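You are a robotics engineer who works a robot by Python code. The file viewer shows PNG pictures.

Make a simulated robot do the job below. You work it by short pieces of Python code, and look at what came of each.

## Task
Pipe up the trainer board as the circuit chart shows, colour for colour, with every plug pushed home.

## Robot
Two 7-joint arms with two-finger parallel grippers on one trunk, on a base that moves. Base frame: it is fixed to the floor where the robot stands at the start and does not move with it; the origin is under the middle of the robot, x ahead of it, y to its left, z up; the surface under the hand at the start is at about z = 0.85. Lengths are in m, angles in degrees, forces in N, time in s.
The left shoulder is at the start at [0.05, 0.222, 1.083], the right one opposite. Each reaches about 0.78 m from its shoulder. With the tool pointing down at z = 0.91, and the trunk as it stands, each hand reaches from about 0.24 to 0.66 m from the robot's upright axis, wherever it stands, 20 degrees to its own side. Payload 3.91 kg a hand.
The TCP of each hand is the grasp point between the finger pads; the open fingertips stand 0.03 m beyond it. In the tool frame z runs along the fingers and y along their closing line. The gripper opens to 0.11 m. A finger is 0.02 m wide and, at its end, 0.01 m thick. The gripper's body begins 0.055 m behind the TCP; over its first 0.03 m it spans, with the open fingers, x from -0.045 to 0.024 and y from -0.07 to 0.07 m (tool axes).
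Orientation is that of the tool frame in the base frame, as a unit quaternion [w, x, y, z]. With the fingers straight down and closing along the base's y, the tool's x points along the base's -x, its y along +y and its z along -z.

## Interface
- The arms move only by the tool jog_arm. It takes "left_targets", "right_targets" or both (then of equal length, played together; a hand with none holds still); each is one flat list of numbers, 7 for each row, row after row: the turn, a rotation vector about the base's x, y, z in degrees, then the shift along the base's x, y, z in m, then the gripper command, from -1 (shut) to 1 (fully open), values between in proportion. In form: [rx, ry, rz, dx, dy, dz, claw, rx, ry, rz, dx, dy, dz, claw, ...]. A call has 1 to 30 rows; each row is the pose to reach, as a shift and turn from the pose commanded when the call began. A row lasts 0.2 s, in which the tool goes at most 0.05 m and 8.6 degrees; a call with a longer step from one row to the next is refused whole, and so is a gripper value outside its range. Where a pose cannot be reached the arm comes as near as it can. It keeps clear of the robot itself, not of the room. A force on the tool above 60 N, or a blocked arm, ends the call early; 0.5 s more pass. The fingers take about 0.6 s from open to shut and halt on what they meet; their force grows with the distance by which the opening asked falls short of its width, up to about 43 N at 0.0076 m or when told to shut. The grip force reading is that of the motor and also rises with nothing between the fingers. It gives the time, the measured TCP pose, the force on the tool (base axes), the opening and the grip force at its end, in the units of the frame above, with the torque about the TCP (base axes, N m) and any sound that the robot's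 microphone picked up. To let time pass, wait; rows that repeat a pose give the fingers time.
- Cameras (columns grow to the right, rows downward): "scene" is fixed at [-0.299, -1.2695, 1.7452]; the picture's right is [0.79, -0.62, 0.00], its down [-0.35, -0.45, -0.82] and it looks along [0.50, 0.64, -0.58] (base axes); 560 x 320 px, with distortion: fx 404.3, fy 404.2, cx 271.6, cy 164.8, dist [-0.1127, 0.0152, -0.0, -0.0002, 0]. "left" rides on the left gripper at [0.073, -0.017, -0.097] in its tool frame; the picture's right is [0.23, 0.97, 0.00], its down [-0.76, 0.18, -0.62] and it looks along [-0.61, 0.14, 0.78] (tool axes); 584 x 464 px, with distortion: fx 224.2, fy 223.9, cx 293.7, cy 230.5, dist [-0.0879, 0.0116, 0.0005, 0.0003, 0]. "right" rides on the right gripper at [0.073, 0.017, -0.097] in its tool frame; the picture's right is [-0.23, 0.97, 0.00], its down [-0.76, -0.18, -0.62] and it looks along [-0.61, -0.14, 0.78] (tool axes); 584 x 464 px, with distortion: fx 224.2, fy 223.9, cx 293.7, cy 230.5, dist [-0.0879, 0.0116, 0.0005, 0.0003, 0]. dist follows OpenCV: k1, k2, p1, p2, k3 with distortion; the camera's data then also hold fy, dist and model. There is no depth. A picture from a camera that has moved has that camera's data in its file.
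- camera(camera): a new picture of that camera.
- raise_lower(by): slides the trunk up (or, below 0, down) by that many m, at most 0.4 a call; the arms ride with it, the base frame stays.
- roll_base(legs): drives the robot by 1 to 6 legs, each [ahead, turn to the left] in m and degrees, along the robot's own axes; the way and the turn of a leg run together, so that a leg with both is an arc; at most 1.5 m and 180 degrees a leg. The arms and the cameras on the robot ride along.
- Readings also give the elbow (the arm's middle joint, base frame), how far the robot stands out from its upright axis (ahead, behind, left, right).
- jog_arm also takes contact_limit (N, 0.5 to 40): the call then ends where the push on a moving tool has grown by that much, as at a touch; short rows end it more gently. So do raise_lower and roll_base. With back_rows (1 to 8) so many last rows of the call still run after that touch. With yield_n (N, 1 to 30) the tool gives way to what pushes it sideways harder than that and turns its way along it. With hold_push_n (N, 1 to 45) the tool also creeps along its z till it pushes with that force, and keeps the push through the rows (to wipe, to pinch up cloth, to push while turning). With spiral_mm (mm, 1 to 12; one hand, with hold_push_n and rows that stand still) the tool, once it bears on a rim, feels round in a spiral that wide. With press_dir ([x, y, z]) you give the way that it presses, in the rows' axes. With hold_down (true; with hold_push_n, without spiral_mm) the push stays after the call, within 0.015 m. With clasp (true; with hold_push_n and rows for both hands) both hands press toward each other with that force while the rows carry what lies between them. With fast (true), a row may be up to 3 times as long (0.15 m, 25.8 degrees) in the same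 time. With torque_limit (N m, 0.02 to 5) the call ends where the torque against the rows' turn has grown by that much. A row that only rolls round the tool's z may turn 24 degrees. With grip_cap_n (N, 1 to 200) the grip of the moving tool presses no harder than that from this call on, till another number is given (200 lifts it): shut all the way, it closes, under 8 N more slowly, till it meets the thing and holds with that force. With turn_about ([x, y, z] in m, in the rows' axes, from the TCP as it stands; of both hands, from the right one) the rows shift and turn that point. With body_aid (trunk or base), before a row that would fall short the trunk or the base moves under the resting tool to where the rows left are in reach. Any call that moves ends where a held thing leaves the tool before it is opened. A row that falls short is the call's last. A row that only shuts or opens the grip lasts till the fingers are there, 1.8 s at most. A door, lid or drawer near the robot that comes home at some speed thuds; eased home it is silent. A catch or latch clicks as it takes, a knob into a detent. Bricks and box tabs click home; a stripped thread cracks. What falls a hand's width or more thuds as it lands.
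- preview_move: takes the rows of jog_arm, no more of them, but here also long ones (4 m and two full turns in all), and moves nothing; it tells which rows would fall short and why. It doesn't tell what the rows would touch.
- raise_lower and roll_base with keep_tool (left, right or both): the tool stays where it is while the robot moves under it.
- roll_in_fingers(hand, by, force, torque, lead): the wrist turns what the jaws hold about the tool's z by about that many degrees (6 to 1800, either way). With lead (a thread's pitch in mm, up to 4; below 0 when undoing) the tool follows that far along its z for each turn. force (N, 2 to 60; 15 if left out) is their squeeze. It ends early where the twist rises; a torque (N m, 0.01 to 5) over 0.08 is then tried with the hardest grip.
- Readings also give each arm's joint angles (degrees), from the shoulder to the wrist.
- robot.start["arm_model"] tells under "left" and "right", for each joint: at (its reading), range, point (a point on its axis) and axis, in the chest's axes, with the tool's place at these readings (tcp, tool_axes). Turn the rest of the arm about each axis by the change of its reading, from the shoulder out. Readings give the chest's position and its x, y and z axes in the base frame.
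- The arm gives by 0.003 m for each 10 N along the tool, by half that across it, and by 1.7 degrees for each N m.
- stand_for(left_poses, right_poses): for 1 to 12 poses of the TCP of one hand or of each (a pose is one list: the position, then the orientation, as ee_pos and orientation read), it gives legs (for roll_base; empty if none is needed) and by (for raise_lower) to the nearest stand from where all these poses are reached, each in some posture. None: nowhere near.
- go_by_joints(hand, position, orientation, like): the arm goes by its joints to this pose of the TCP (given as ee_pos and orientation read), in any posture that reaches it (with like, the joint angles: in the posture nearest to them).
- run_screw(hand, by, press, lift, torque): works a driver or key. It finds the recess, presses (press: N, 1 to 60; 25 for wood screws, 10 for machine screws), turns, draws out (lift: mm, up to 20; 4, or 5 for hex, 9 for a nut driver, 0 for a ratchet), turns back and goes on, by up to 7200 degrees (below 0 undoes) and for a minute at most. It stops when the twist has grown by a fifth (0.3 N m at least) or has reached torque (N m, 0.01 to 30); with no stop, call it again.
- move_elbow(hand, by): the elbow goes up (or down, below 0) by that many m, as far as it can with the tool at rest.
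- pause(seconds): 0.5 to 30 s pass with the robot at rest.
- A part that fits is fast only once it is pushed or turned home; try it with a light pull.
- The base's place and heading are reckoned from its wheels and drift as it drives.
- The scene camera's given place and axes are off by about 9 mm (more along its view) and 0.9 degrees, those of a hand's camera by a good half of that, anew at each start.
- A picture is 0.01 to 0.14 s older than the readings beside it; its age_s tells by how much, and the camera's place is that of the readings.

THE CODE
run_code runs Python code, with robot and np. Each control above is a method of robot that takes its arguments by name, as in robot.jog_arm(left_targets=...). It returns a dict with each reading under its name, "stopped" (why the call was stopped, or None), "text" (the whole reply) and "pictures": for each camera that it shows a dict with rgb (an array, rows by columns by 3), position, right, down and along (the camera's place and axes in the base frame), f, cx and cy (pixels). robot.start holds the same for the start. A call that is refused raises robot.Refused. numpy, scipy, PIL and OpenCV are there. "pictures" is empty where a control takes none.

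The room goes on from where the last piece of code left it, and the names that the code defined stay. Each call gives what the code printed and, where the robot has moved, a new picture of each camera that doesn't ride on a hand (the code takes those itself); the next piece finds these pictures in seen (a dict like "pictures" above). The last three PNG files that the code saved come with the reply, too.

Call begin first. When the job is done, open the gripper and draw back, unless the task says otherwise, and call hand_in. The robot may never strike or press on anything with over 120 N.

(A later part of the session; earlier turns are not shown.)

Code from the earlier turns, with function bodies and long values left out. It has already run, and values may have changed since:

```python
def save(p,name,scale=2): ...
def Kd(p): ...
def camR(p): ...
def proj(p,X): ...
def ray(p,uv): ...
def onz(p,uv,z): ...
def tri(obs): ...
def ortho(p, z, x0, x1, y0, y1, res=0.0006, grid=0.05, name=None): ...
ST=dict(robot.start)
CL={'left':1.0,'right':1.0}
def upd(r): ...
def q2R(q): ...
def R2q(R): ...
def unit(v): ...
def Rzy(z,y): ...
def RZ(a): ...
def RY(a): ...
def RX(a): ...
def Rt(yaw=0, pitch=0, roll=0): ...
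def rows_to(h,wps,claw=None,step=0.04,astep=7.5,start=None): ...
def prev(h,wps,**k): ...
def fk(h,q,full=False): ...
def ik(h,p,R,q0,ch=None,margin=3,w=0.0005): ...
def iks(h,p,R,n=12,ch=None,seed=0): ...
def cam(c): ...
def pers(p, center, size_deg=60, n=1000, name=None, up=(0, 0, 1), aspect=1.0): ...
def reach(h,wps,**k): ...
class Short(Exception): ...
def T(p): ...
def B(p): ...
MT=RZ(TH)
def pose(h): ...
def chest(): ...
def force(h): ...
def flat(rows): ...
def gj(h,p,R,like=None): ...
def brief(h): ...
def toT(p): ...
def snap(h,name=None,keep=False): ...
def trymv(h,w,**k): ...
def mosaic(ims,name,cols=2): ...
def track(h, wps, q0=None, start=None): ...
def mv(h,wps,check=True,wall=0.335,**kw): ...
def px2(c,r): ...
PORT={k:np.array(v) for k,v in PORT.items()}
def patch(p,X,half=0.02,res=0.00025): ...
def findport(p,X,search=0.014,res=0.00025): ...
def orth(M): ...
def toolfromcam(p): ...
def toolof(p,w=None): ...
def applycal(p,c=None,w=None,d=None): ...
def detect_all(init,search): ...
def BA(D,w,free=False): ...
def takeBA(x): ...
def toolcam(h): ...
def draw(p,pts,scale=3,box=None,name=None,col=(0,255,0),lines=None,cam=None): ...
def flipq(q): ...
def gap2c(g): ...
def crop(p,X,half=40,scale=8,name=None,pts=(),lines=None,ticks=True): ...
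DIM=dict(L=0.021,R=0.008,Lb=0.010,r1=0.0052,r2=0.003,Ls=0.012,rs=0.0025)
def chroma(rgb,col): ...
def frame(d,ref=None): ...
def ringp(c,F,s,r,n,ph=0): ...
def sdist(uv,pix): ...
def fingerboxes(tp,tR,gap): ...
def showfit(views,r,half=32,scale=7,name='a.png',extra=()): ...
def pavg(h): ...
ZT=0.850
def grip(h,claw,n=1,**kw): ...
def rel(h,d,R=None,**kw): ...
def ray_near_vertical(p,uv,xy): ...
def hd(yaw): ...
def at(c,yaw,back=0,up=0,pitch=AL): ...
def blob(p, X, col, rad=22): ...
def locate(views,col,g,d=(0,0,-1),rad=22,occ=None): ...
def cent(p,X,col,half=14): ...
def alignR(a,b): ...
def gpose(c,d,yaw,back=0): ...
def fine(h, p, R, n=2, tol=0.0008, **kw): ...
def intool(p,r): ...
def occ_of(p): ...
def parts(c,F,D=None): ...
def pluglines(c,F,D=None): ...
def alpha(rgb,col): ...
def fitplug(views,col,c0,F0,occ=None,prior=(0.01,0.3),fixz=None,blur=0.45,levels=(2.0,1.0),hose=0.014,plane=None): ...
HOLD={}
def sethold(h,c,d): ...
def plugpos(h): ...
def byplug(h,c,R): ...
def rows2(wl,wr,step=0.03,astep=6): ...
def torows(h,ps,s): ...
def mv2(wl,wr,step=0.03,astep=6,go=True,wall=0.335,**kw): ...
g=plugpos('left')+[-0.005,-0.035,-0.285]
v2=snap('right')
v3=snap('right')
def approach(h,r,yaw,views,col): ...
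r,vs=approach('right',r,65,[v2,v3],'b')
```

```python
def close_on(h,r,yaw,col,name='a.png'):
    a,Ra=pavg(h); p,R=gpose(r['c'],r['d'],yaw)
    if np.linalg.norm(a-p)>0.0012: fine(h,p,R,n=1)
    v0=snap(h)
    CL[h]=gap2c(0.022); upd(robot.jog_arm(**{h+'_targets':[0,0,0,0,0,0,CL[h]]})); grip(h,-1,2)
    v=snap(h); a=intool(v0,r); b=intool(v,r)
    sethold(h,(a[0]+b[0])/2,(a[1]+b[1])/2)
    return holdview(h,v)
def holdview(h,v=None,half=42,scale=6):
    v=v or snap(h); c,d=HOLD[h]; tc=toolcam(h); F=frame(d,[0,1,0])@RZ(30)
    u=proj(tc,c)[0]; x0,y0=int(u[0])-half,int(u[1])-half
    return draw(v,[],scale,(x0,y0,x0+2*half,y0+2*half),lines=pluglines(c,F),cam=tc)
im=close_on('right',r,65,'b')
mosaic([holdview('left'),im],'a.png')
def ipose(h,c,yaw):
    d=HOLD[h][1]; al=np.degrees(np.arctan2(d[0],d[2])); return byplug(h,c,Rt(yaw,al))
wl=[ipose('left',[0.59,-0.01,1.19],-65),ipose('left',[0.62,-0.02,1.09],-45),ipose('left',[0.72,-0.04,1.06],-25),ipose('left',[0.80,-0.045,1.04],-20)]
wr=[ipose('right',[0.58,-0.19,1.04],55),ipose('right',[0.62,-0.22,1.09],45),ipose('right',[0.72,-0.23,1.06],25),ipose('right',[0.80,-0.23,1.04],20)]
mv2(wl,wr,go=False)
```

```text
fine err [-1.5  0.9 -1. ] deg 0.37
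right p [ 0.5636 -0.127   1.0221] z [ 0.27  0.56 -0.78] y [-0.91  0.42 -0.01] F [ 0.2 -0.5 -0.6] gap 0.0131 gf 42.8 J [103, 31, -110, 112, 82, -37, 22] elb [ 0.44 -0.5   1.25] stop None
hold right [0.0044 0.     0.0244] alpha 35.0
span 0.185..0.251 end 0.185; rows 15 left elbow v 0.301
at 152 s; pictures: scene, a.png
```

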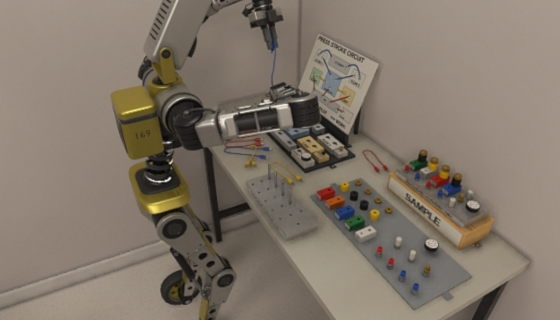

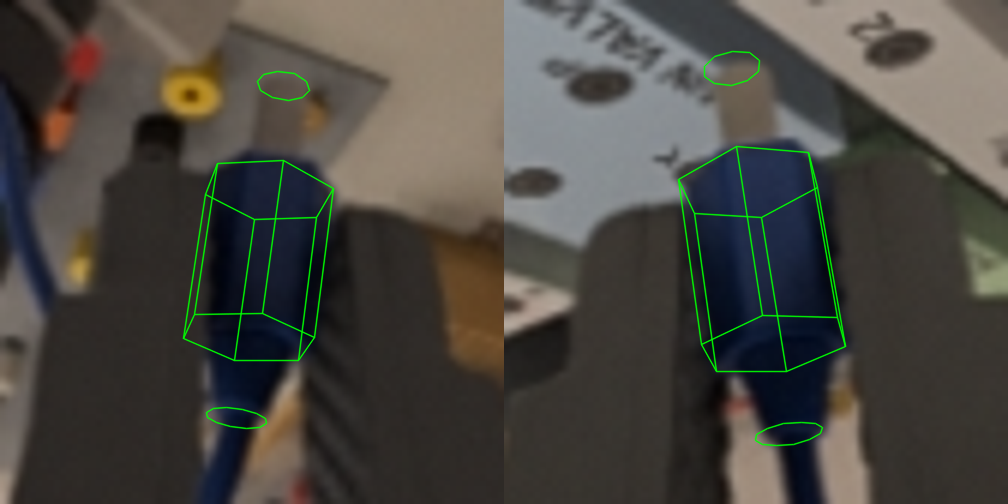

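```python
mv2(wl,wr)
mosaic([snap('left')['rgb'],snap('right')['rgb']],'a.png')
crop(snap('scene'),(320,120),60,7,'b.png');
```

```text
span 0.185..0.251 end 0.185; rows 15 left elbow v 0.301
left p [ 0.7912 -0.042   1.0636] z [ 0.54 -0.2  -0.82] y [ 0.34  0.94 -0.  ] F [-0.1  0.3  0.2] gap 0.0133 gf 43.2 J [102, 20, -107, 63, 92, -51, 25] elb [0.46 0.16 1.25] stop None
right p [ 0.7903 -0.235   1.0638] z [ 0.54  0.2  -0.82] y [-0.34  0.94  0.  ] F [-0.7 -0.1 -0.1] gap 0.0131 gf 43.0 J [104, 19, -111, 63, 94, -50, 28] elb [ 0.46 -0.45  1.26] stop None
at 156 s; pictures: scene, a.png, b.png
```

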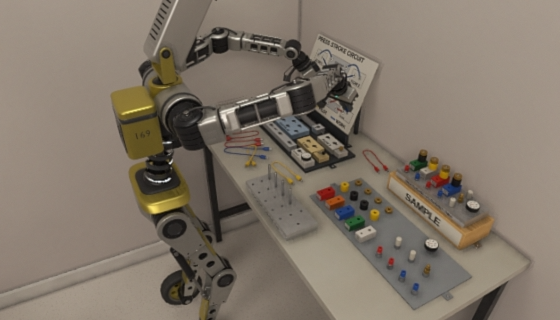

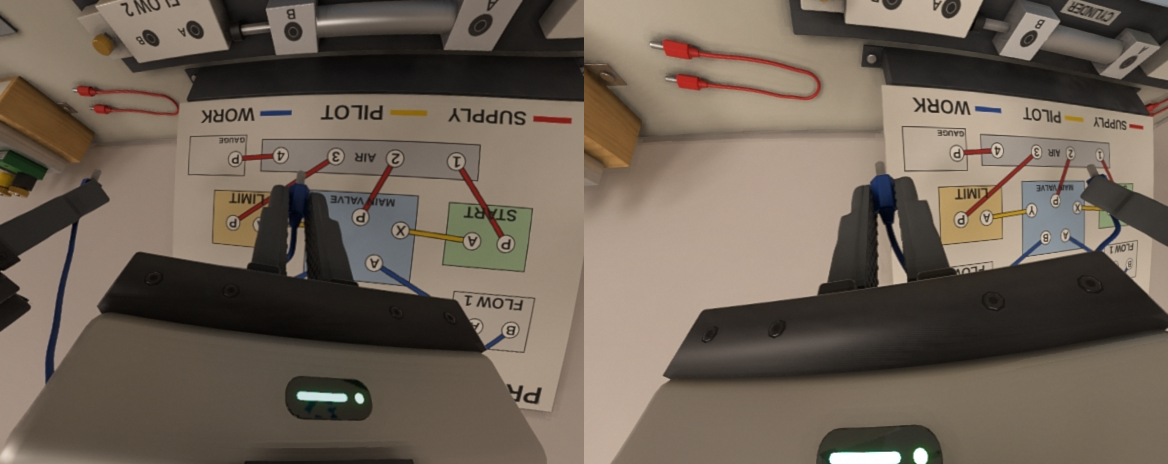

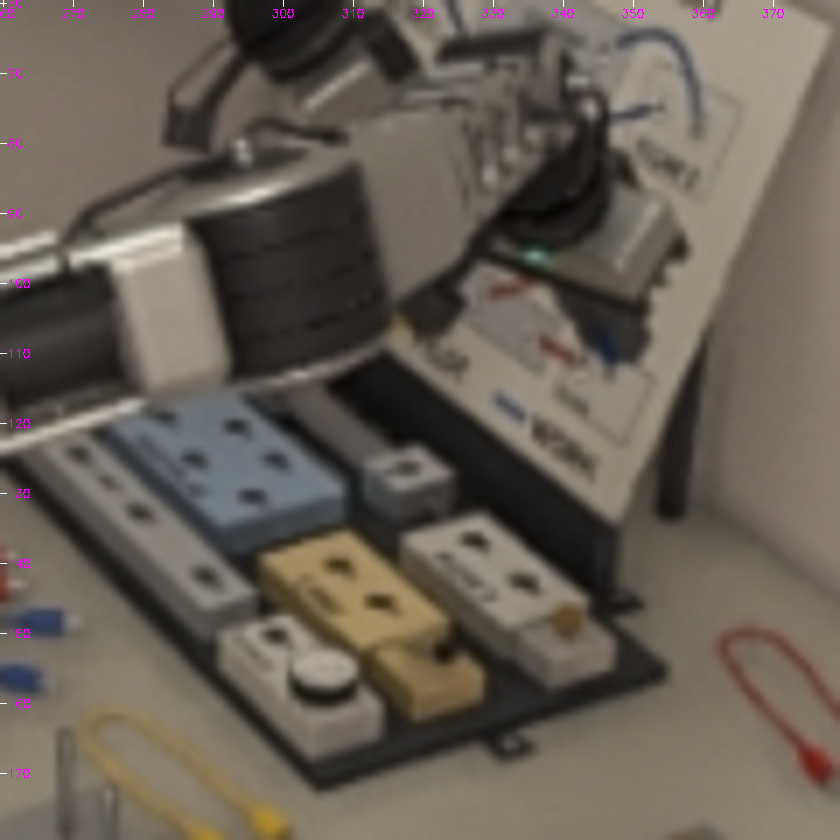

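```python
def heldworld(h,v):
    tp,tR=toolof(v); c,d=HOLD[h]; return tp+tR@c, tR@frame(d,[0,1,0])@RZ(30)
def cross_view(half=30,scale=8):
    vl=snap('left'); vr=snap('right'); ims=[]
    for h,own,oth in (('left',vl,vr),('right',vr,vl)):
        if h in HOLD:
            c,F=heldworld(h,own); ims.append(crop(oth,c,half,scale,lines=pluglines(c,F)))
    return ims
ims=cross_view()
mv2([ipose('left',[0.79,-0.06,0.96],-20),ipose('left',PORT['CB']+[0,0,0.030],-20)],[ipose('right',[0.79,-0.24,0.97],20),ipose('right',[0.78,-0.245,0.95],20)],step=0.02)
vl=snap('left')
mosaic(ims,'a.png')
def portring(k,r=0.008): return ringp(PORT[k],np.eye(3),0,r,17)[list(range(17))+[0]]
def aimview(h,k,v=None,half=42,scale=7):
    v=v or snap(h); c,F=heldworld(h,v)
    return crop(v,PORT[k]+[0,0,0.015],half,scale,lines=[portring(k),portring(k,0.003),np.array([PORT[k],PORT[k]+[0,0,0.05]])]+pluglines(c,F)[3:4])
mosaic([aimview('left','CB',vl),aimview('right','CB')],'b.png')
```

```text
span 0.180..0.185 end 0.181; rows 8 left elbow v 0.163
left p [ 0.7777 -0.0642  0.9389] z [ 0.54 -0.19 -0.82] y [ 0.34  0.94 -0.  ] F [-0.5  1.  -0.6] gap 0.0133 gf 43.0 J [90, 17, -112, 63, 80, -40, 36] elb [0.47 0.15 1.19] stop None
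right p [ 0.7723 -0.2484  0.9707] z [ 0.54  0.2  -0.82] y [-0.34  0.94  0.  ] F [-0.3 -0.6  0.3] gap 0.0131 gf 43.1 J [97, 22, -116, 70, 84, -40, 37] elb [ 0.46 -0.46  1.22] stop None
at 158 s; pictures: scene, a.png, b.png
```

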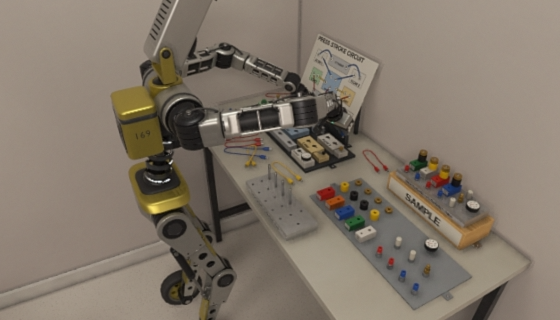

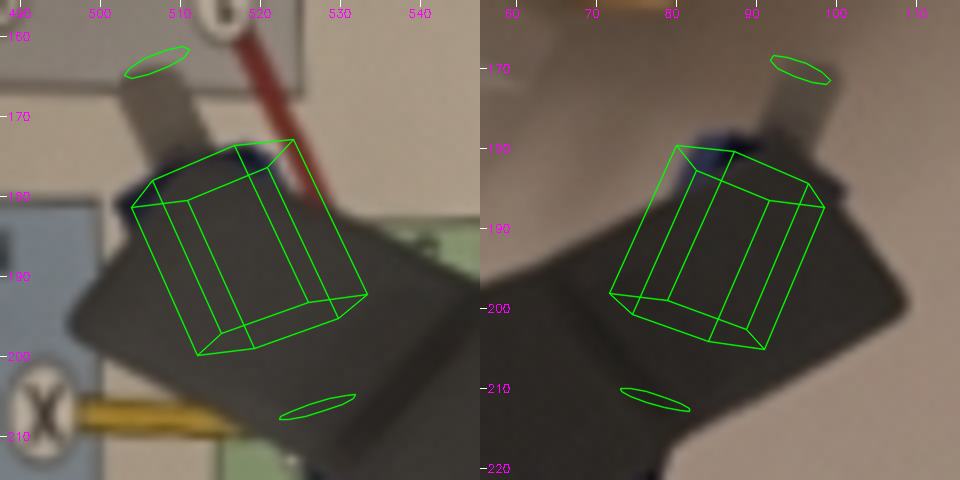

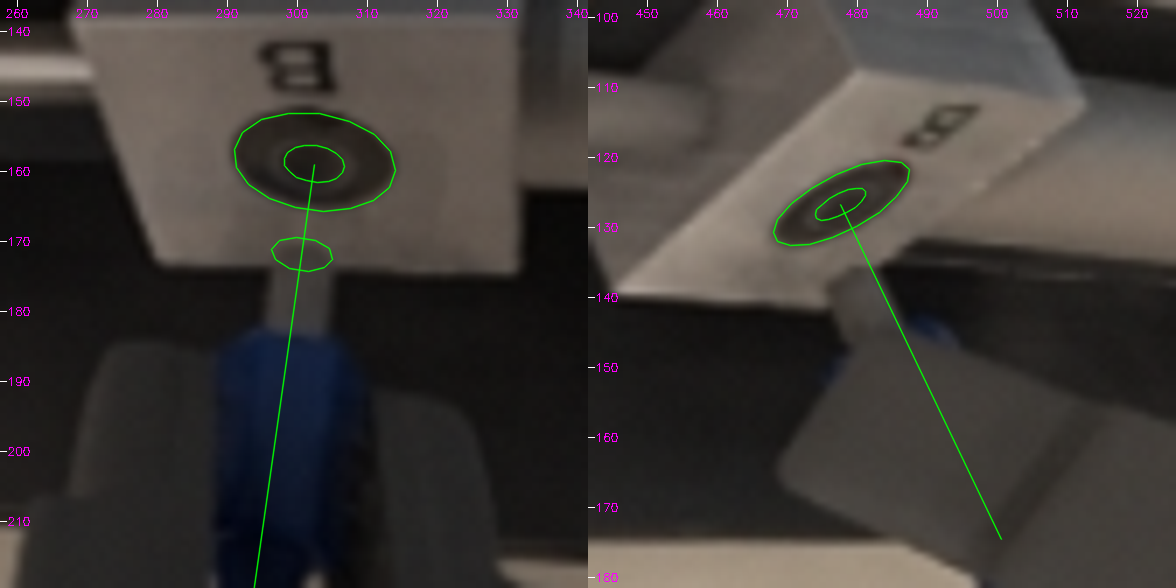

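```python
def jog(h,d,n=1,still=0,**kw):
    d=np.array(d,float); rows=[[0,0,0]+list(d*(i+1)/n)+[CL[h]] for i in range(n)]; rows+=rows[-1:]*still
    return upd(robot.jog_arm(**{h+'_targets':flat(rows)},**kw))
def tipz(h):
    a,Ra=pavg(h); c,d=HOLD[h]; return a+Ra@(c+d*(DIM['L']/2+DIM['Ls']))
def rep(h,k,r=None):
    t=tipz(h); print('tip-port mm',np.round((t-PORT[k])*1000,1),'F',np.round(force(h),1),'gap',ST[h+'_finger_gap'],'|',ST.get('stopped'),'|',[l for l in ST['text'].split('\n') if ':' not in l or 'sound' in l or 'heard' in l or 'spiral' in l])
    return t-PORT[k]
rep('left','CB')
jog('left',-0.0018*hd(-20)+[0,0,-0.005],2,2); rep('left','CB')
mosaic([aimview('left','CB'),aimview('right','CB')],'a.png')
rr=jog('left',[0,0,-0.010],8,contact_limit=4); rep('left','CB')
mosaic([aimview('left','CB'),aimview('right','CB')],'b.png')
```

```text
tip-port mm [ 1.4 -0.2  9.5] F [-0.5  1.  -0.6] gap 0.0133 | None | []
tip-port mm [-2.7  0.3  4.4] F [ 0.3  0.4 -1.1] gap 0.0133 | None | []
tip-port mm [-2.1  0.5 -3. ] F [ 1.  -0.8  0.1] gap 0.0133 | stopped in row 8 (left hand): the force on the tool changed by as much as was asked; the commanded pose now lies on the row's line, as far along as the tool got | []
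at 161 s; pictures: scene, a.png, b.png
```

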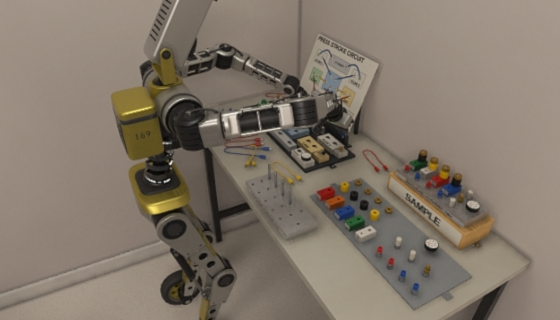

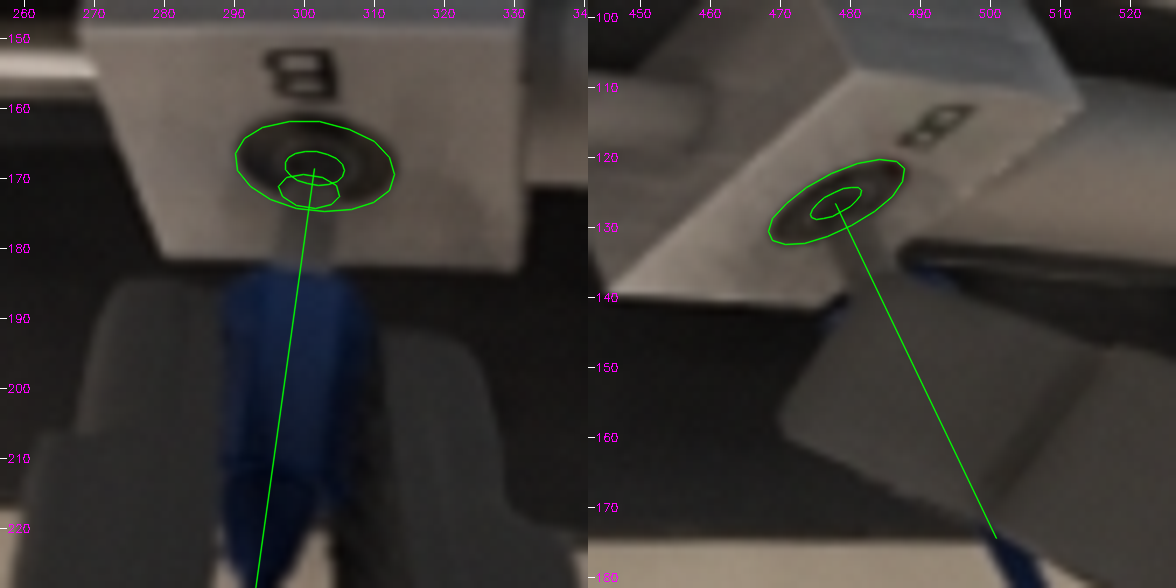

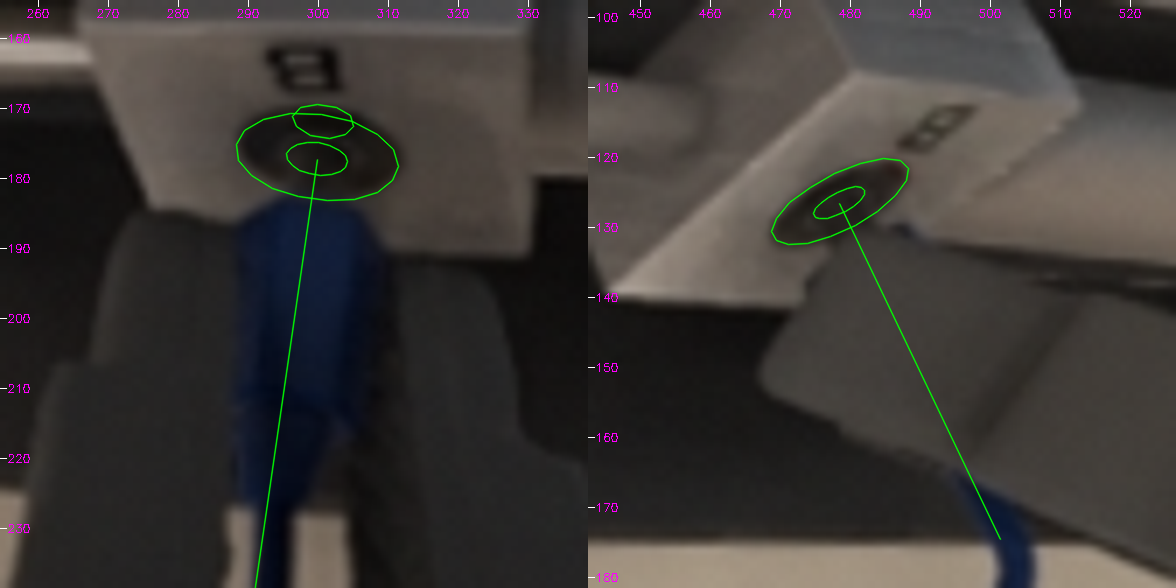

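```python
for i in range(12):
    rr=jog('left',[0,0,-0.0015],1,2); e=rep('left','CB')
    F=force('left')
    if F[2]>22 or np.hypot(F[0],F[1])>12 or rr['stopped']: break
print(rr['text'])
mosaic([aimview('left','CB'),aimview('right','CB')],'b.png')
```

```text
tip-port mm [-1.8  0.6 -2.6] F [ 0.3 -3.2  3.6] gap 0.0133 | None | []
tip-port mm [-1.8  0.6 -2.9] F [ 0.7 -2.5  4.2] gap 0.0133 | None | []
tip-port mm [-1.7  0.4 -4.7] F [ 0.6 -2.3  3.7] gap 0.0133 | None | []
tip-port mm [-1.5  0.4 -5.7] F [ 0.5 -1.4  5.5] gap 0.0133 | None | []
tip-port mm [-1.2  0.2 -6.4] F [-1.2 -2.2  8. ] gap 0.0133 | None | []
tip-port mm [-1.7  0.2 -6.6] F [-1.4 -0.9  8.6] gap 0.0133 | None | []
tip-port mm [-2.6 -0.4 -6.9] F [-0.3 -1.2  9.3] gap 0.0133 | None | []
tip-port mm [-2.6 -0.5 -7.1] F [ 0.3 -0.6 10.4] gap 0.0133 | None | []
tip-port mm [-1.1  0.8 -9.9] F [-2.2 -0.4  8.5] gap 0.0133 | None | ['heard: snap']
tip-port mm [ -1.6   1.1 -11.3] F [-2.4 -1.4  9.2] gap 0.0133 | None | []
tip-port mm [ -1.7   0.1 -11.5] F [-1.8 -0.2 12.2] gap 0.0133 | None | []
tip-port mm [ -1.8   0.1 -11.5] F [-1.4 -1.  14.4] gap 0.0133 | None | []
time_s: 169.1
left_ee_pos: [0.7499, -0.2002, 0.9182]
left_orientation: [0.294, 0.249, 0.919, -0.082]
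left_ft_force: [-1.6, -0.7, 14.4]
left_mean force: [-1.8, -0.92, 12.8]
left_moment: [-0.03, -0.05, -0.03]
left_finger_gap: 0.0133
left_grasp_force: 43.4
left_joint angles: [88.9, 16.6, -114.5, 62.7, 78.3, -36.5, 38.4]
left_elbow: [0.4846, 0.0583, 1.178]
right_ee_pos: [0.7141, -0.3821, 0.9719]
right_orientation: [0.3, -0.079, 0.95, 0.025]
right_ft_force: [0.0, 0.1, -0.4]
right_mean force: [0.18, 0.3, 0.05]
right_moment: [0.03, 0.0, 0.01]
right_finger_gap: 0.0131
right_grasp_force: 42.6
right_joint angles: [97.1, 22.1, -116.4, 69.8, 83.8, -39.8, 36.8]
right_elbow: [0.3717, -0.5395, 1.2186]
left joints allow a turn about the tool's z of: [210.0, -140.0]
trunk travel left (down, up): [-0.435, 0.048]
robot x, y, heading: [0.0984, -0.1656, -9.5]
stands out: [0.677, 0.293, 0.363, 0.392]
chest position: [0.0968, -0.1662, 1.1922]
chest axes: [[0.9849, -0.1731, 0.0016], [0.1731, 0.9849, 0.0002], [-0.0016, 0.0, 1.0]]
stops so far: 1
at 169 s; pictures: scene, b.png
```

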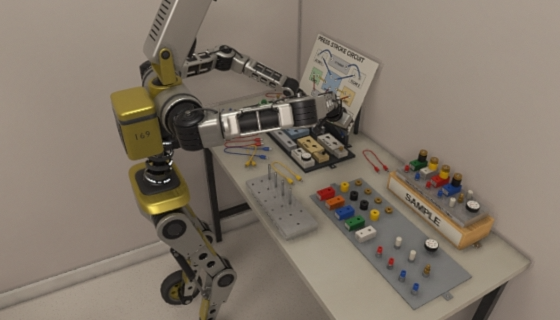

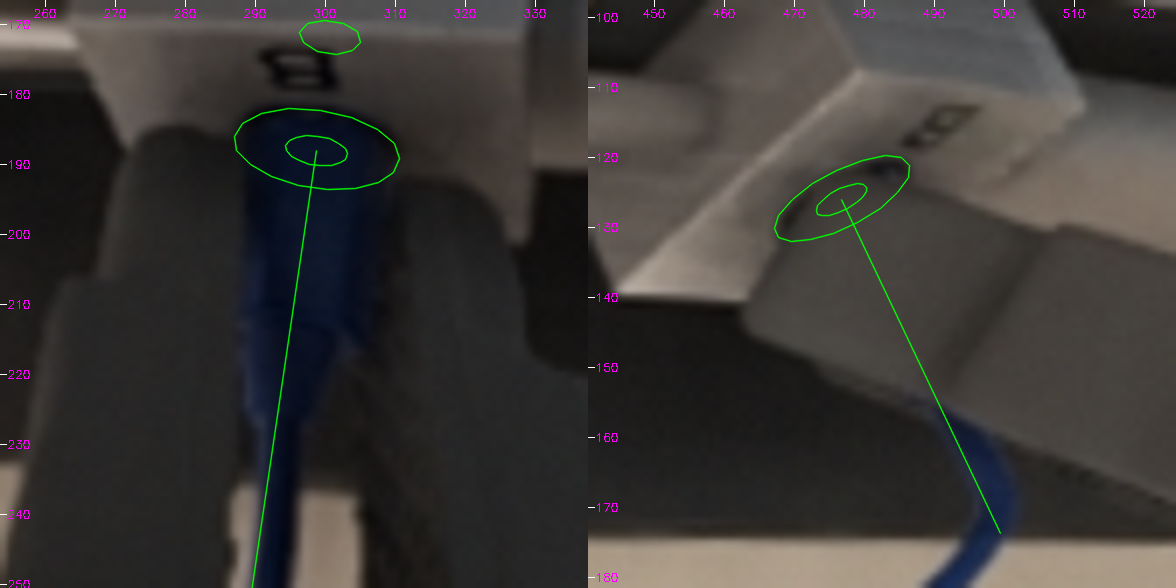

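```python
jog('left',[0,0,-0.003],2,2); rep('left','CB')
jog('left',[0,0,0.008],4,2); rep('left','CB')
for i in range(4):
    jog('left',[0,0,0.0015],1,2); rep('left','CB')
    if force('left')[2]<-2.5: break
jog('left',[0,0,-0.008],4,2); rep('left','CB')
```

```text
tip-port mm [ -1.7   0.6 -11.2] F [-3.3 -0.1 17.3] gap 0.0133 | None | []
tip-port mm [ -2.1   0.8 -11.3] F [ 0.4 -2.9  6.1] gap 0.0133 | None | []
tip-port mm [ -2.1   0.8 -11.4] F [ 0.3 -2.1  2.4] gap 0.0133 | None | []
tip-port mm [ -1.6   0.6 -11.9] F [ 0.9 -2.1  1.2] gap 0.0133 | None | []
tip-port mm [ -1.9   1.1 -11.4] F [-0.1 -3.  -0.3] gap 0.0133 | None | []
tip-port mm [ -1.9   1.1 -11.4] F [ 1.2 -3.6 -2.2] gap 0.0133 | None | []
tip-port mm [ -2.    0.6 -11.5] F [-4.8 -0.4 11.1] gap 0.0133 | None | []
at 175 s; pictures: scene
```

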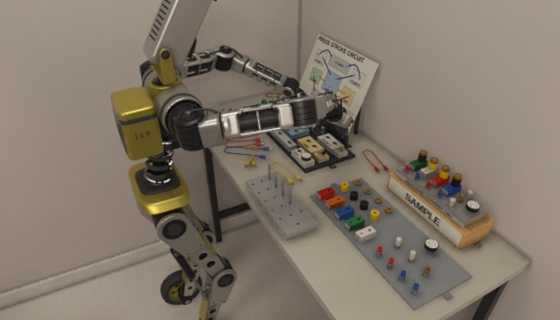

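```python
jog('left',[0,0,0.006],3,2); rep('left','CB')
grip('left',gap2c(0.026),2); HOLD.pop('left')
p,R=pose('left')
mv('left',[(p-0.012*hd(-20)+[0,0,0.006],R),(p-0.05*hd(-20)+[0,0,0.03],R)],step=0.01)
def seatview(v,k,half=30,scale=8):
    c=PORT[k]+[0,0,DIM['L']/2]
    return crop(v,c,half,scale,lines=[portring(k)]+pluglines(c,frame([0,0,-1]))[1:3])
vl=snap('left'); vr=snap('right')
mosaic([seatview(vl,'CB'),seatview(vr,'CB'),crop(vl,PORT['CB']+[0,0,0.01],30,8),crop(vr,PORT['CB']+[0,0,0.01],30,8)],'a.png',4)
mv('left',(p-0.10*hd(-20)+[0,0.05,0.08],R))
mosaic([snap('left')['rgb'],snap('right')['rgb']],'b.png')
```

```text
tip-port mm [ -2.4   0.5 -11.3] F [-0.6 -2.4  1.2] gap 0.0133 | None | []
left p [ 0.7755 -0.0626  0.9172] z [ 0.54 -0.2  -0.82] y [ 0.34  0.94 -0.  ] F [ 0.1 -0.5 -0.9] gap 0.0264 gf 0.1 J [88, 17, -114, 62, 79, -38, 37] elb [0.47 0.15 1.18] stop None
left p [ 0.7271 -0.0459  0.9482] z [ 0.54 -0.2  -0.82] y [ 0.35  0.94 -0.  ] F [ 0.6  0.5 -0.4] gap 0.0264 gf 0.1 J [96, 26, -117, 82, 70, -40, 51] elb [0.45 0.19 1.21] stop None
left p [0.6762 0.0239 0.9963] z [ 0.54 -0.2  -0.82] y [ 0.34  0.94 -0.  ] F [ 0.3  1.  -0.2] gap 0.0264 gf 0.1 J [106, 43, -119, 101, 71, -44, 49] elb [0.4  0.27 1.24] stop None
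at 180 s; pictures: scene, a.png, b.png
```

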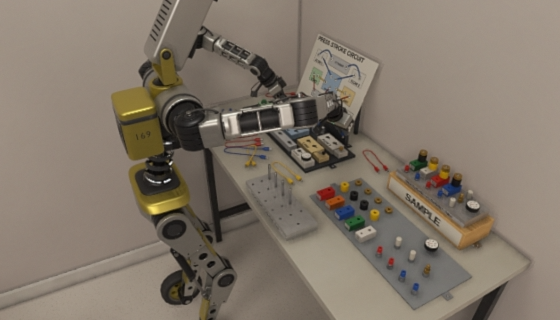

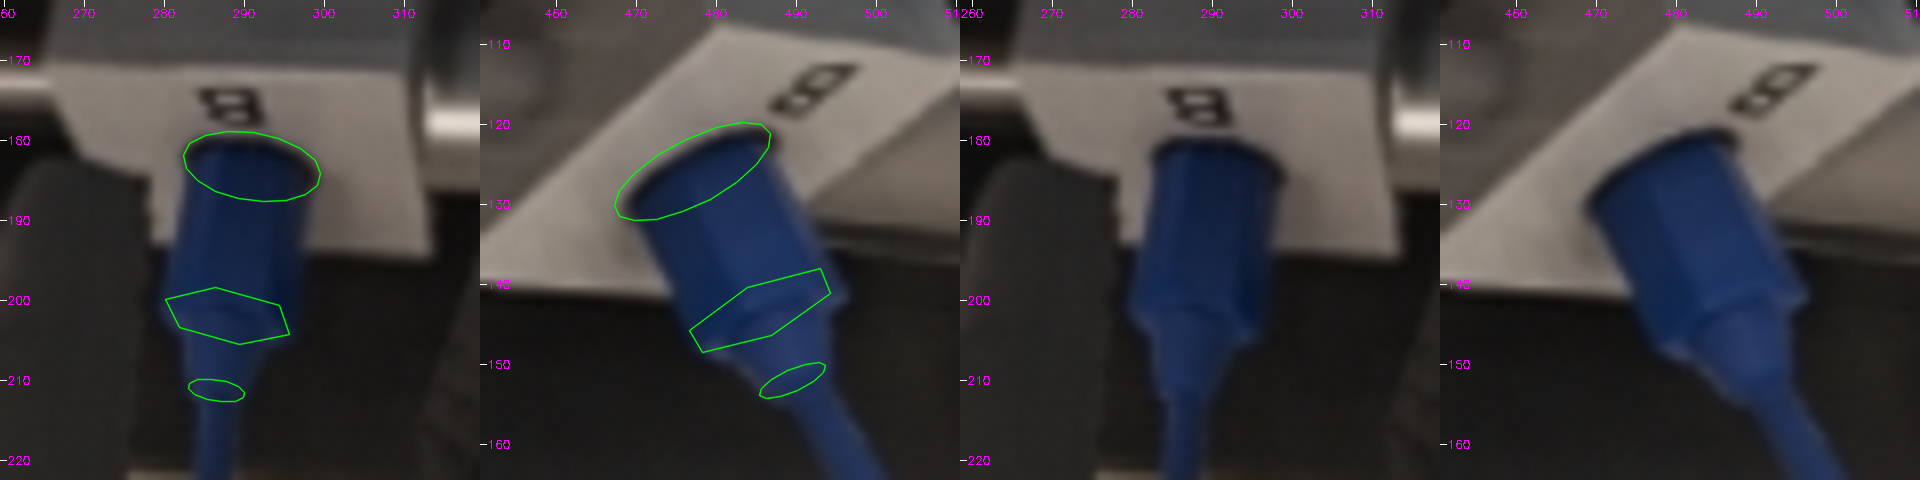

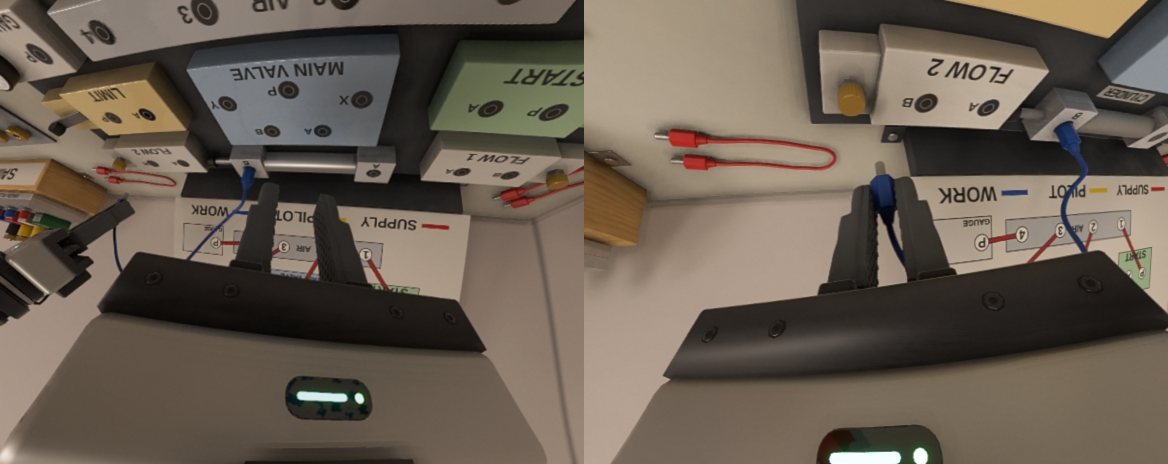

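```python
TIP=DIM['L']/2+DIM['Ls']
YAW={}
def aim(h,k,yaw,off=(-0.0015,0),gap=0.005,name='a.png',cross=True):
    YAW[h]=yaw; o=off[0]*hd(yaw)+off[1]*hd(yaw+90)
    p,R=ipose(h,PORT[k]+o+[0,0,TIP+gap],yaw)
    ok,t=reach(h,[(p+[0,0,0.012],R),(p-[0,0,0.025],R)])
    if not ok: raise Short(t)
    mv(h,(p+[0,0,0.012],R),step=0.02,quiet=True)
    fine(h,p,R,n=2,tol=0.001); rep(h,k)
    o='left' if h=='right' else 'right'
    mosaic([aimview(h,k)]+([aimview(o,k)] if cross else []),name)
aim('right','F2B',15)
```

```text
fine err [-0.4 -0.5 -0.1] deg 0.17
tip-port mm [-1.9 -0.8  4.9] F [ 0.3 -0.5  0.1] gap 0.0131 | None | []
Traceback (most recent call last):
  File "code50", line 13, in <module>
    aim('right','F2B',15)
    ~~~^^^^^^^^^^^^^^^^^^
  File "code50", line 12, in aim
    mosaic([aimview(h,k)]+([aimview(o,k)] if cross else []),name)
                            ~~~~~~~^^^^^
  File "code45", line 16, in aimview
    v=v or snap(h); c,F=heldworld(h,v)
                        ~~~~~~~~~^^^^^
  File "code45", line 3, in heldworld
    tp,tR=toolof(v); c,d=HOLD[h]; return tp+tR@c, tR@frame(d,[0,1,0])@RZ(30)
                         ~~~~^^^
KeyError: 'left'
at 183 s; pictures: scene
```

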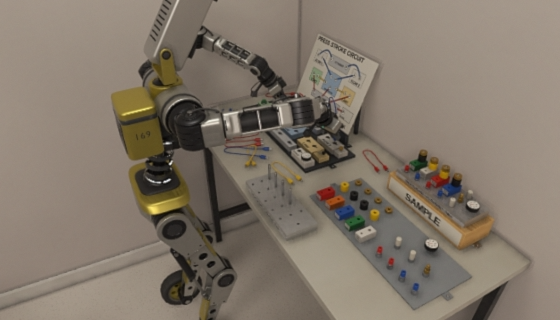

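```python
def aimview(h,k,v=None,half=36,scale=7):
    v=v or snap(h); L=[portring(k),np.array([PORT[k]+[0,0,0.0],PORT[k]+[0,0,0.004]]),np.array([PORT[k]+[0,0,0.04],PORT[k]+[0,0,0.055]])]
    L.append(ringp(PORT[k],np.eye(3),0.005,0.003,13)[list(range(13))+[0]])
    u=proj(v,PORT[k])[0]
    if not(0<u[0]<584 and 0<u[1]<464): return np.zeros((10,10,3),np.uint8)
    return crop(v,PORT[k]+[0,0,0.015],half,scale,lines=L)
mosaic([aimview('right','F2B'),aimview('left','F2B',half=24,scale=10)],'a.png')
```

```text
at 183 s; pictures: a.png
```

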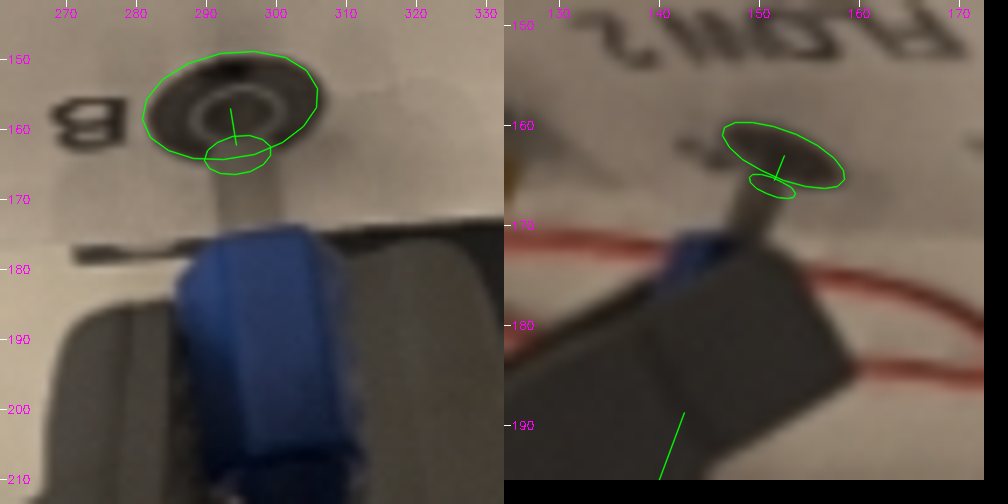

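```python
DONE={}
def heard(r): return [l for l in r['text'].split('\n') if l.startswith('heard')]
def meanF(h,r): 
    return MT.T@np.array(r.get(h+'_mean force',r[h+'_ft_force']),float) if h+'_mean force' in r else force(h)
def insert(h,k,corr=(0,0),fmax=17):
    yaw=YAW[h]; snd=[]; log=[]
    if any(corr): jog(h,corr[0]*hd(yaw)+corr[1]*hd(yaw+90),1,1)
    e=tipz(h)-PORT[k]
    r=jog(h,[0,0,-(e[2]+0.004)],7,contact_limit=4); snd+=heard(r)
    e=tipz(h)-PORT[k]; log.append((round(e[2]*1000,1),'touch' if r['stopped'] else 'free'))
    for i in range(16):
        r=jog(h,[0,0,-0.002],1,2); snd+=heard(r); F=force(h); e=tipz(h)-PORT[k]
        log.append((round(e[2]*1000,1),np.round(F).astype(int).tolist()))
        if r['stopped'] or np.hypot(F[0],F[1])>11: break
        if F[2]>7 and e[2]>-0.0022: print('ON THE RIM'); break
        if F[2]>fmax and (snd or F[2]>fmax+7): break
    ok=bool(snd) and e[2]<-0.0098 and F[2]>fmax-1
    print(k,'ok' if ok else 'NOT OK',snd,'e',np.round(e*1000,1),str(log).replace('np.float64',''))
    return ok
def release(h,k,pull=True,up=0.03,back=0.05):
    yaw=YAW[h]; z0=(tipz(h)-PORT[k])[2]
    for i in range(10):
        F=force(h)
        if F[2]<(-1.5 if pull else 1.2): break
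        jog(h,[0,0,float(np.clip((F[2]+2)*0.0004,0.0012,0.005))],2,1)
    z1=(tipz(h)-PORT[k])[2]; Fp=force(h)[2]
    if pull: jog(h,[0,0,-0.004],2,1)
    print('pull %.1f N: depth %.1f -> %.1f; F now'%(Fp,z0*1000,z1*1000),np.round(force(h),1))
    CL[h]=gap2c(0.026); jog(h,[0,0,0],2); HOLD.pop(h); DONE[k]=z1
    jog(h,-0.014*hd(yaw)+[0,0,0.010],2)
    r=jog(h,-(back-0.014)*hd(yaw)+[0,0,up-0.008],4,1)
    if r['stopped']: print(r['stopped'])
    return seatview(snap(h),k)
if insert('right','F2B',(0.0005,-0.0005)):
    im=release('right','F2B')
    rel('right',[-0.06,0,0.08])
    mosaic([im,snap('right')['rgb']],'a.png')
```

```text
F2B ok ['heard: snap'] e [ -0.2  -0.2 -11.6] [((-2.8), 'free'), ((-3.1), [-3, 3, 4]), ((-4.5), [-1, 4, 4]), ((-5.2), [-2, 2, 6]), ((-5.7), [-1, 1, 7]), ((-6.1), [-1, 2, 9]), ((-7.2), [-1, 1, 11]), ((-11.1), [-2, 2, 8]), ((-11.6), [-2, 1, 13]), ((-11.6), [-4, 1, 15]), ((-11.6), [-6, 1, 19])]
pull -3.8 N: depth -11.6 -> -11.4; F now [0.8 2.  3.9]
right p [ 0.6537 -0.225   1.0297] z [ 0.55  0.15 -0.82] y [-0.26  0.97 -0.  ] F [ 0.4 -0.7 -0.9] gap 0.0263 gf 0.1 J [112, 30, -119, 105, 69, -52, 71] elb [ 0.43 -0.5   1.28] stop None
at 200 s; pictures: scene, a.png
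```

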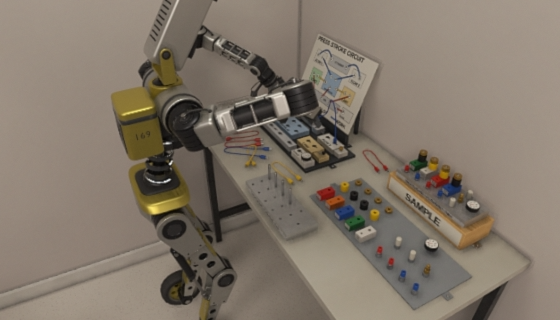

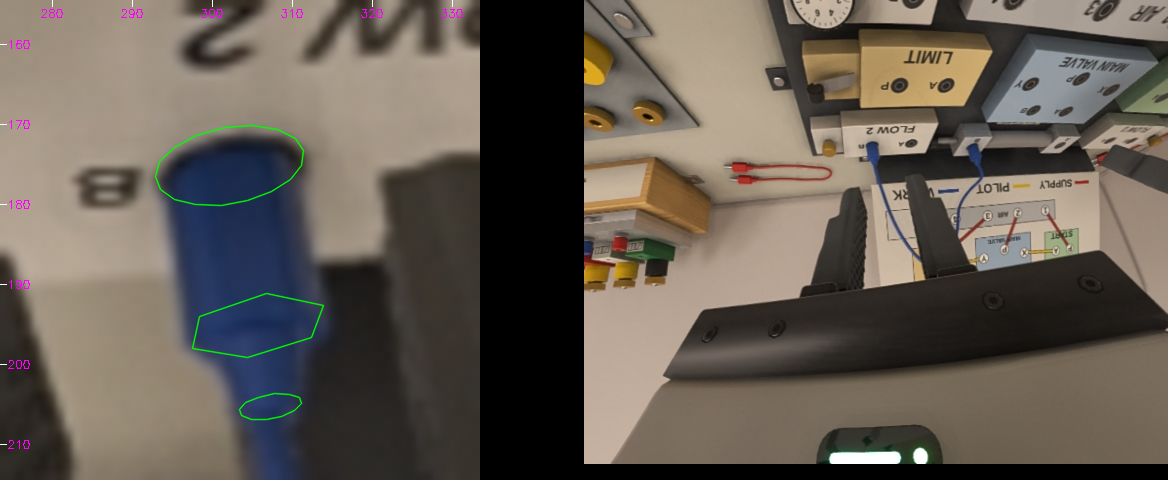

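```python
mv('right',([0.60,-0.30,1.08],Rt(10,25)),quiet=True)
for tgt in (([0.56,0.10,0.97],Rt(20,-5)),([0.55,0.13,0.96],Rt(50,5))):
    tr=track('left',[tgt]); print(np.round(tr[-1][1][3],3),reach('left',tgt)[1])
mv('left',([0.57,0.10,0.97],Rt(25,-5)))
pa=snap('left','a.png')
ortho(pa,0.854,0.36,0.60,0.08,0.38,res=0.00025,grid=0.02,name='b.png');
```

```text
[0.374 0.291 1.25 ] every row is in reach
[0.349 0.314 1.24 ] every row is in reach
left p [0.5737 0.1032 0.9714] z [-0.09 -0.03 -1.  ] y [-0.42  0.91  0.01] F [ 0.1 -0.2 -0.1] gap 0.0264 gf 0.1 J [108, 48, -120, 97, 105, -74, 68] elb [0.38 0.29 1.25] stop None
at 203 s; pictures: scene, a.png, b.png
```

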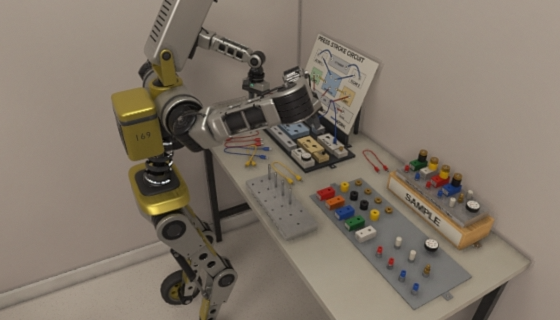

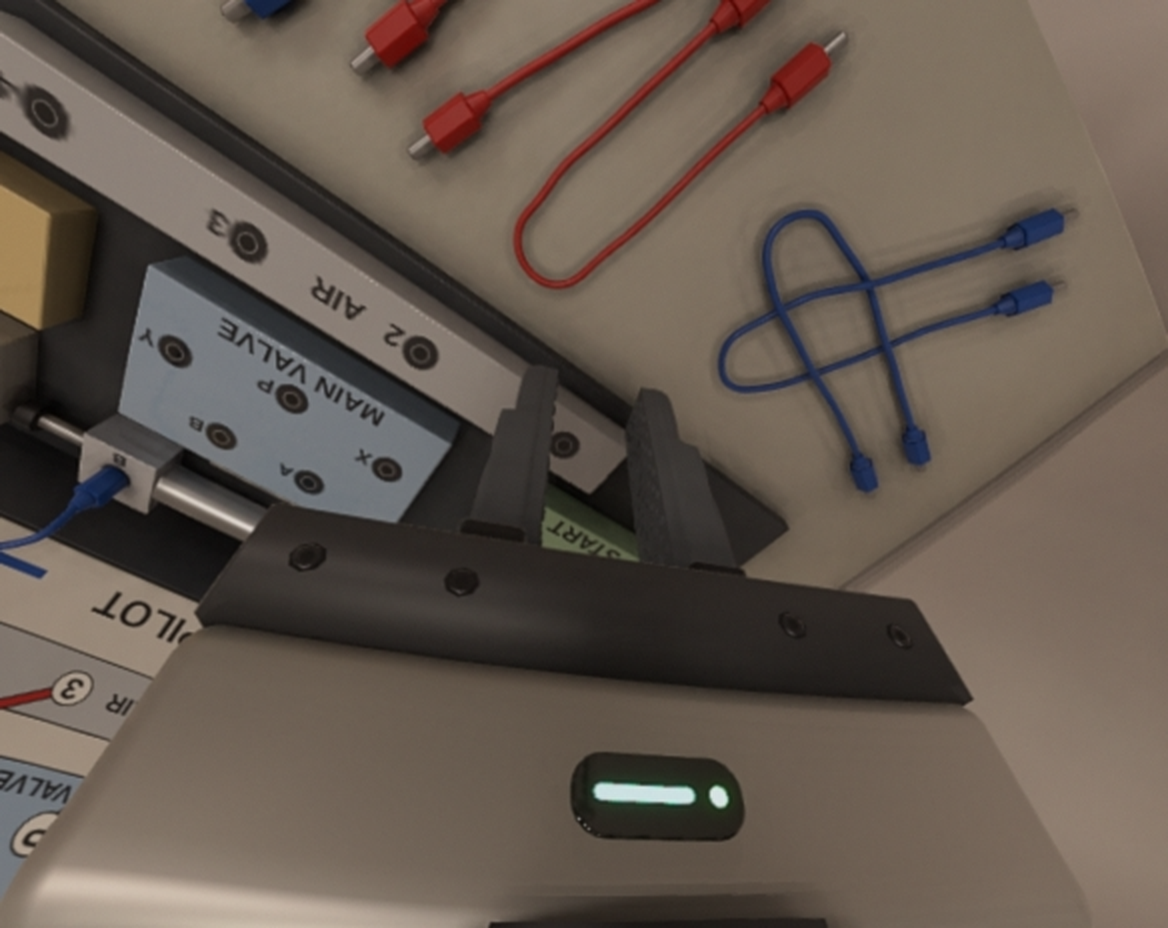

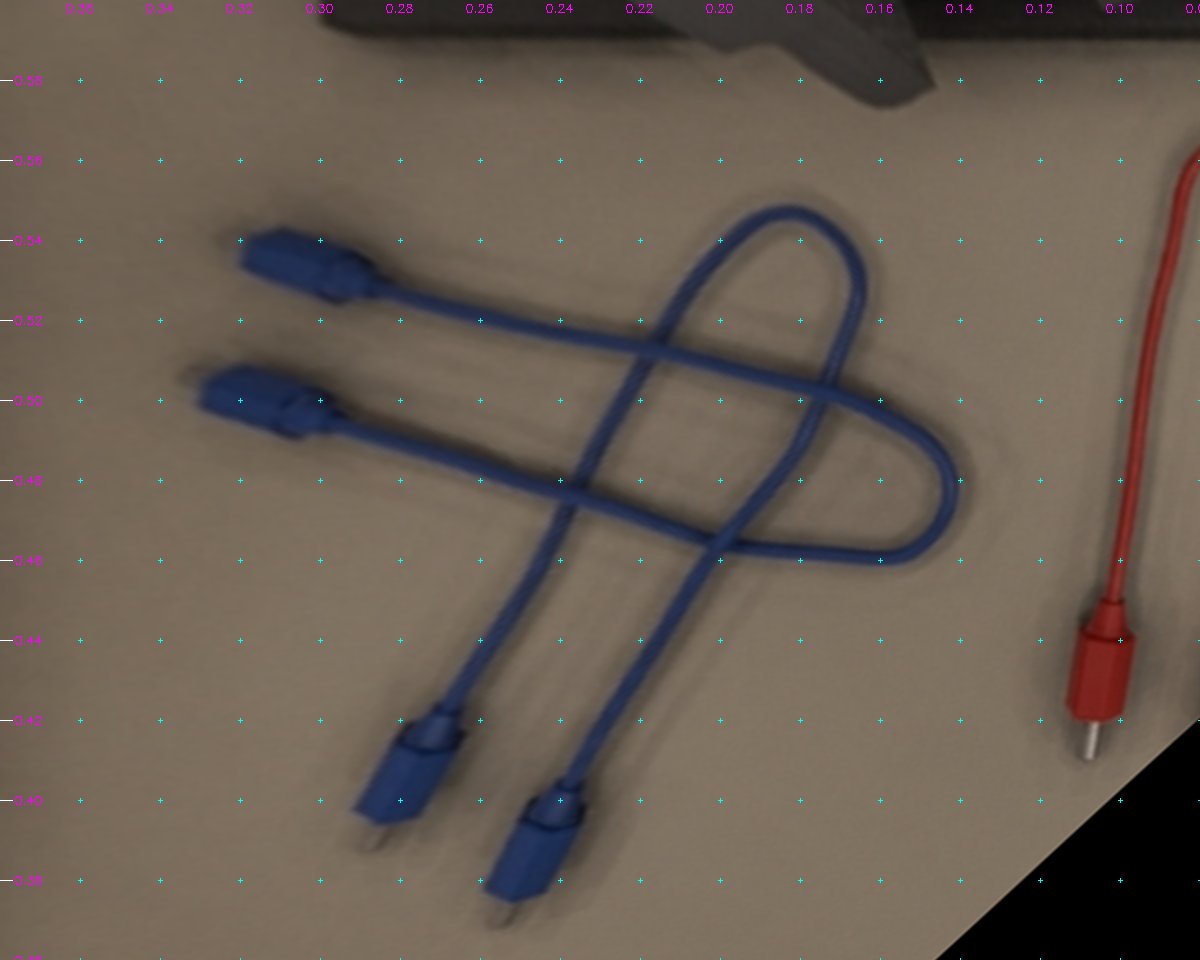

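```python
ZP=ZT+0.0067
def tfit(views,col,c,yaw,occ=None):
    best=None
    for ph in (30,0):
        r=fitplug(views,col,np.array([c[0],c[1],ZP]),frame(hd(yaw))@RZ(ph),fixz=ZP,hose=0.006,occ=occ)
        if best is None or r['err']<best['err']: best=r
    best['yaw']=np.degrees(np.arctan2(best['d'][1],best['d'][0])); print('table plug',np.round(best['c'],4),'yaw %.1f err %.3f'%(best['yaw'],best['err'])); return best
def tpose(c,yaw,pitch=0,lift=0.001):
    R=Rt(yaw,pitch); a=np.radians(pitch)
    # fingertip middle below/around the plug; lowest corner just above the table
    zmid=ZT+lift+0.01*abs(np.sin(a))
    tipm=np.array([c[0],c[1],zmid])+hd(yaw)*np.tan(a)*(c[2]-zmid+0.002)
    return tipm-R@[0,0,0.03],R
def hover(h,col,c,pyaw,flip=False,pitch=0,gap=0.028,hgt=0.04,name='a.png',path=()):
    yaw=pyaw+(180 if flip else 0); p,R=tpose([c[0],c[1],ZP],yaw,pitch)
    mv(h,list(path)+[(p+[0,0,hgt],R)],claw=gap2c(gap)); upd(robot.pause(seconds=0.5))
    v=snap(h); r=tfit([v],col,c,pyaw,occ=[occ_of(v)])
    yaw=r['yaw']+(180 if flip else 0); r['tyaw']=yaw; r['pitch']=pitch
    fp=[np.array([r['c']*[1,1,0]+[0,0,ZP]+a*hd(yaw)+s*b*hd(yaw+90) for a,b in((-.01,gap/2),(.01,gap/2),(.01,gap/2+.01),(-.01,gap/2+.01),(-.01,gap/2))]) for s in(1,-1)]
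    crop(v,r['c'],70,5,name,lines=pluglines(r['c'],r['F'])+fp)
    return r
def tgrab(h,r):
    p,R=tpose(r['c'],r['tyaw'],r['pitch'])
    fine(h,p+[0,0,0.018],R,n=1)
    a,_=pavg(h); rr=jog(h,p-a-[0,0,0.0025],7,contact_limit=3); a,_=pavg(h); print('down',np.round((a-p)*1000,1),rr['stopped'] is not None)
    if a[2]-p[2]>0.0025: print('stopped high'); return False
    jog(h,[0,0,0.0012],1); grip(h,-1,2)
    tp,tR=pavg(h); sethold(h,tR.T@(r['c']-tp),tR.T@r['d'])
    return 0.011<ST[h+'_finger_gap']<0.0155
mv('left',([0.58,0.05,1.06],Rt(-30,25)),quiet=True)
r=hover('right','b',(0.497,-0.123),-47,path=[([0.52,-0.2,1.0],Rt(-20,5))])
```

```text
right p [ 0.4969 -0.1202  0.9194] z [ 0. -0. -1.] y [ 0.74  0.68 -0.  ] F [ 0.3 -0.9  0.4] gap 0.0281 gf 0.0 J [102, 5, -119, 98, 99, -61, 136] elb [ 0.47 -0.37  1.24] stop None
table plug [ 0.4982 -0.1238  0.8567] yaw -45.5 err 0.066
at 208 s; pictures: scene, a.png
```

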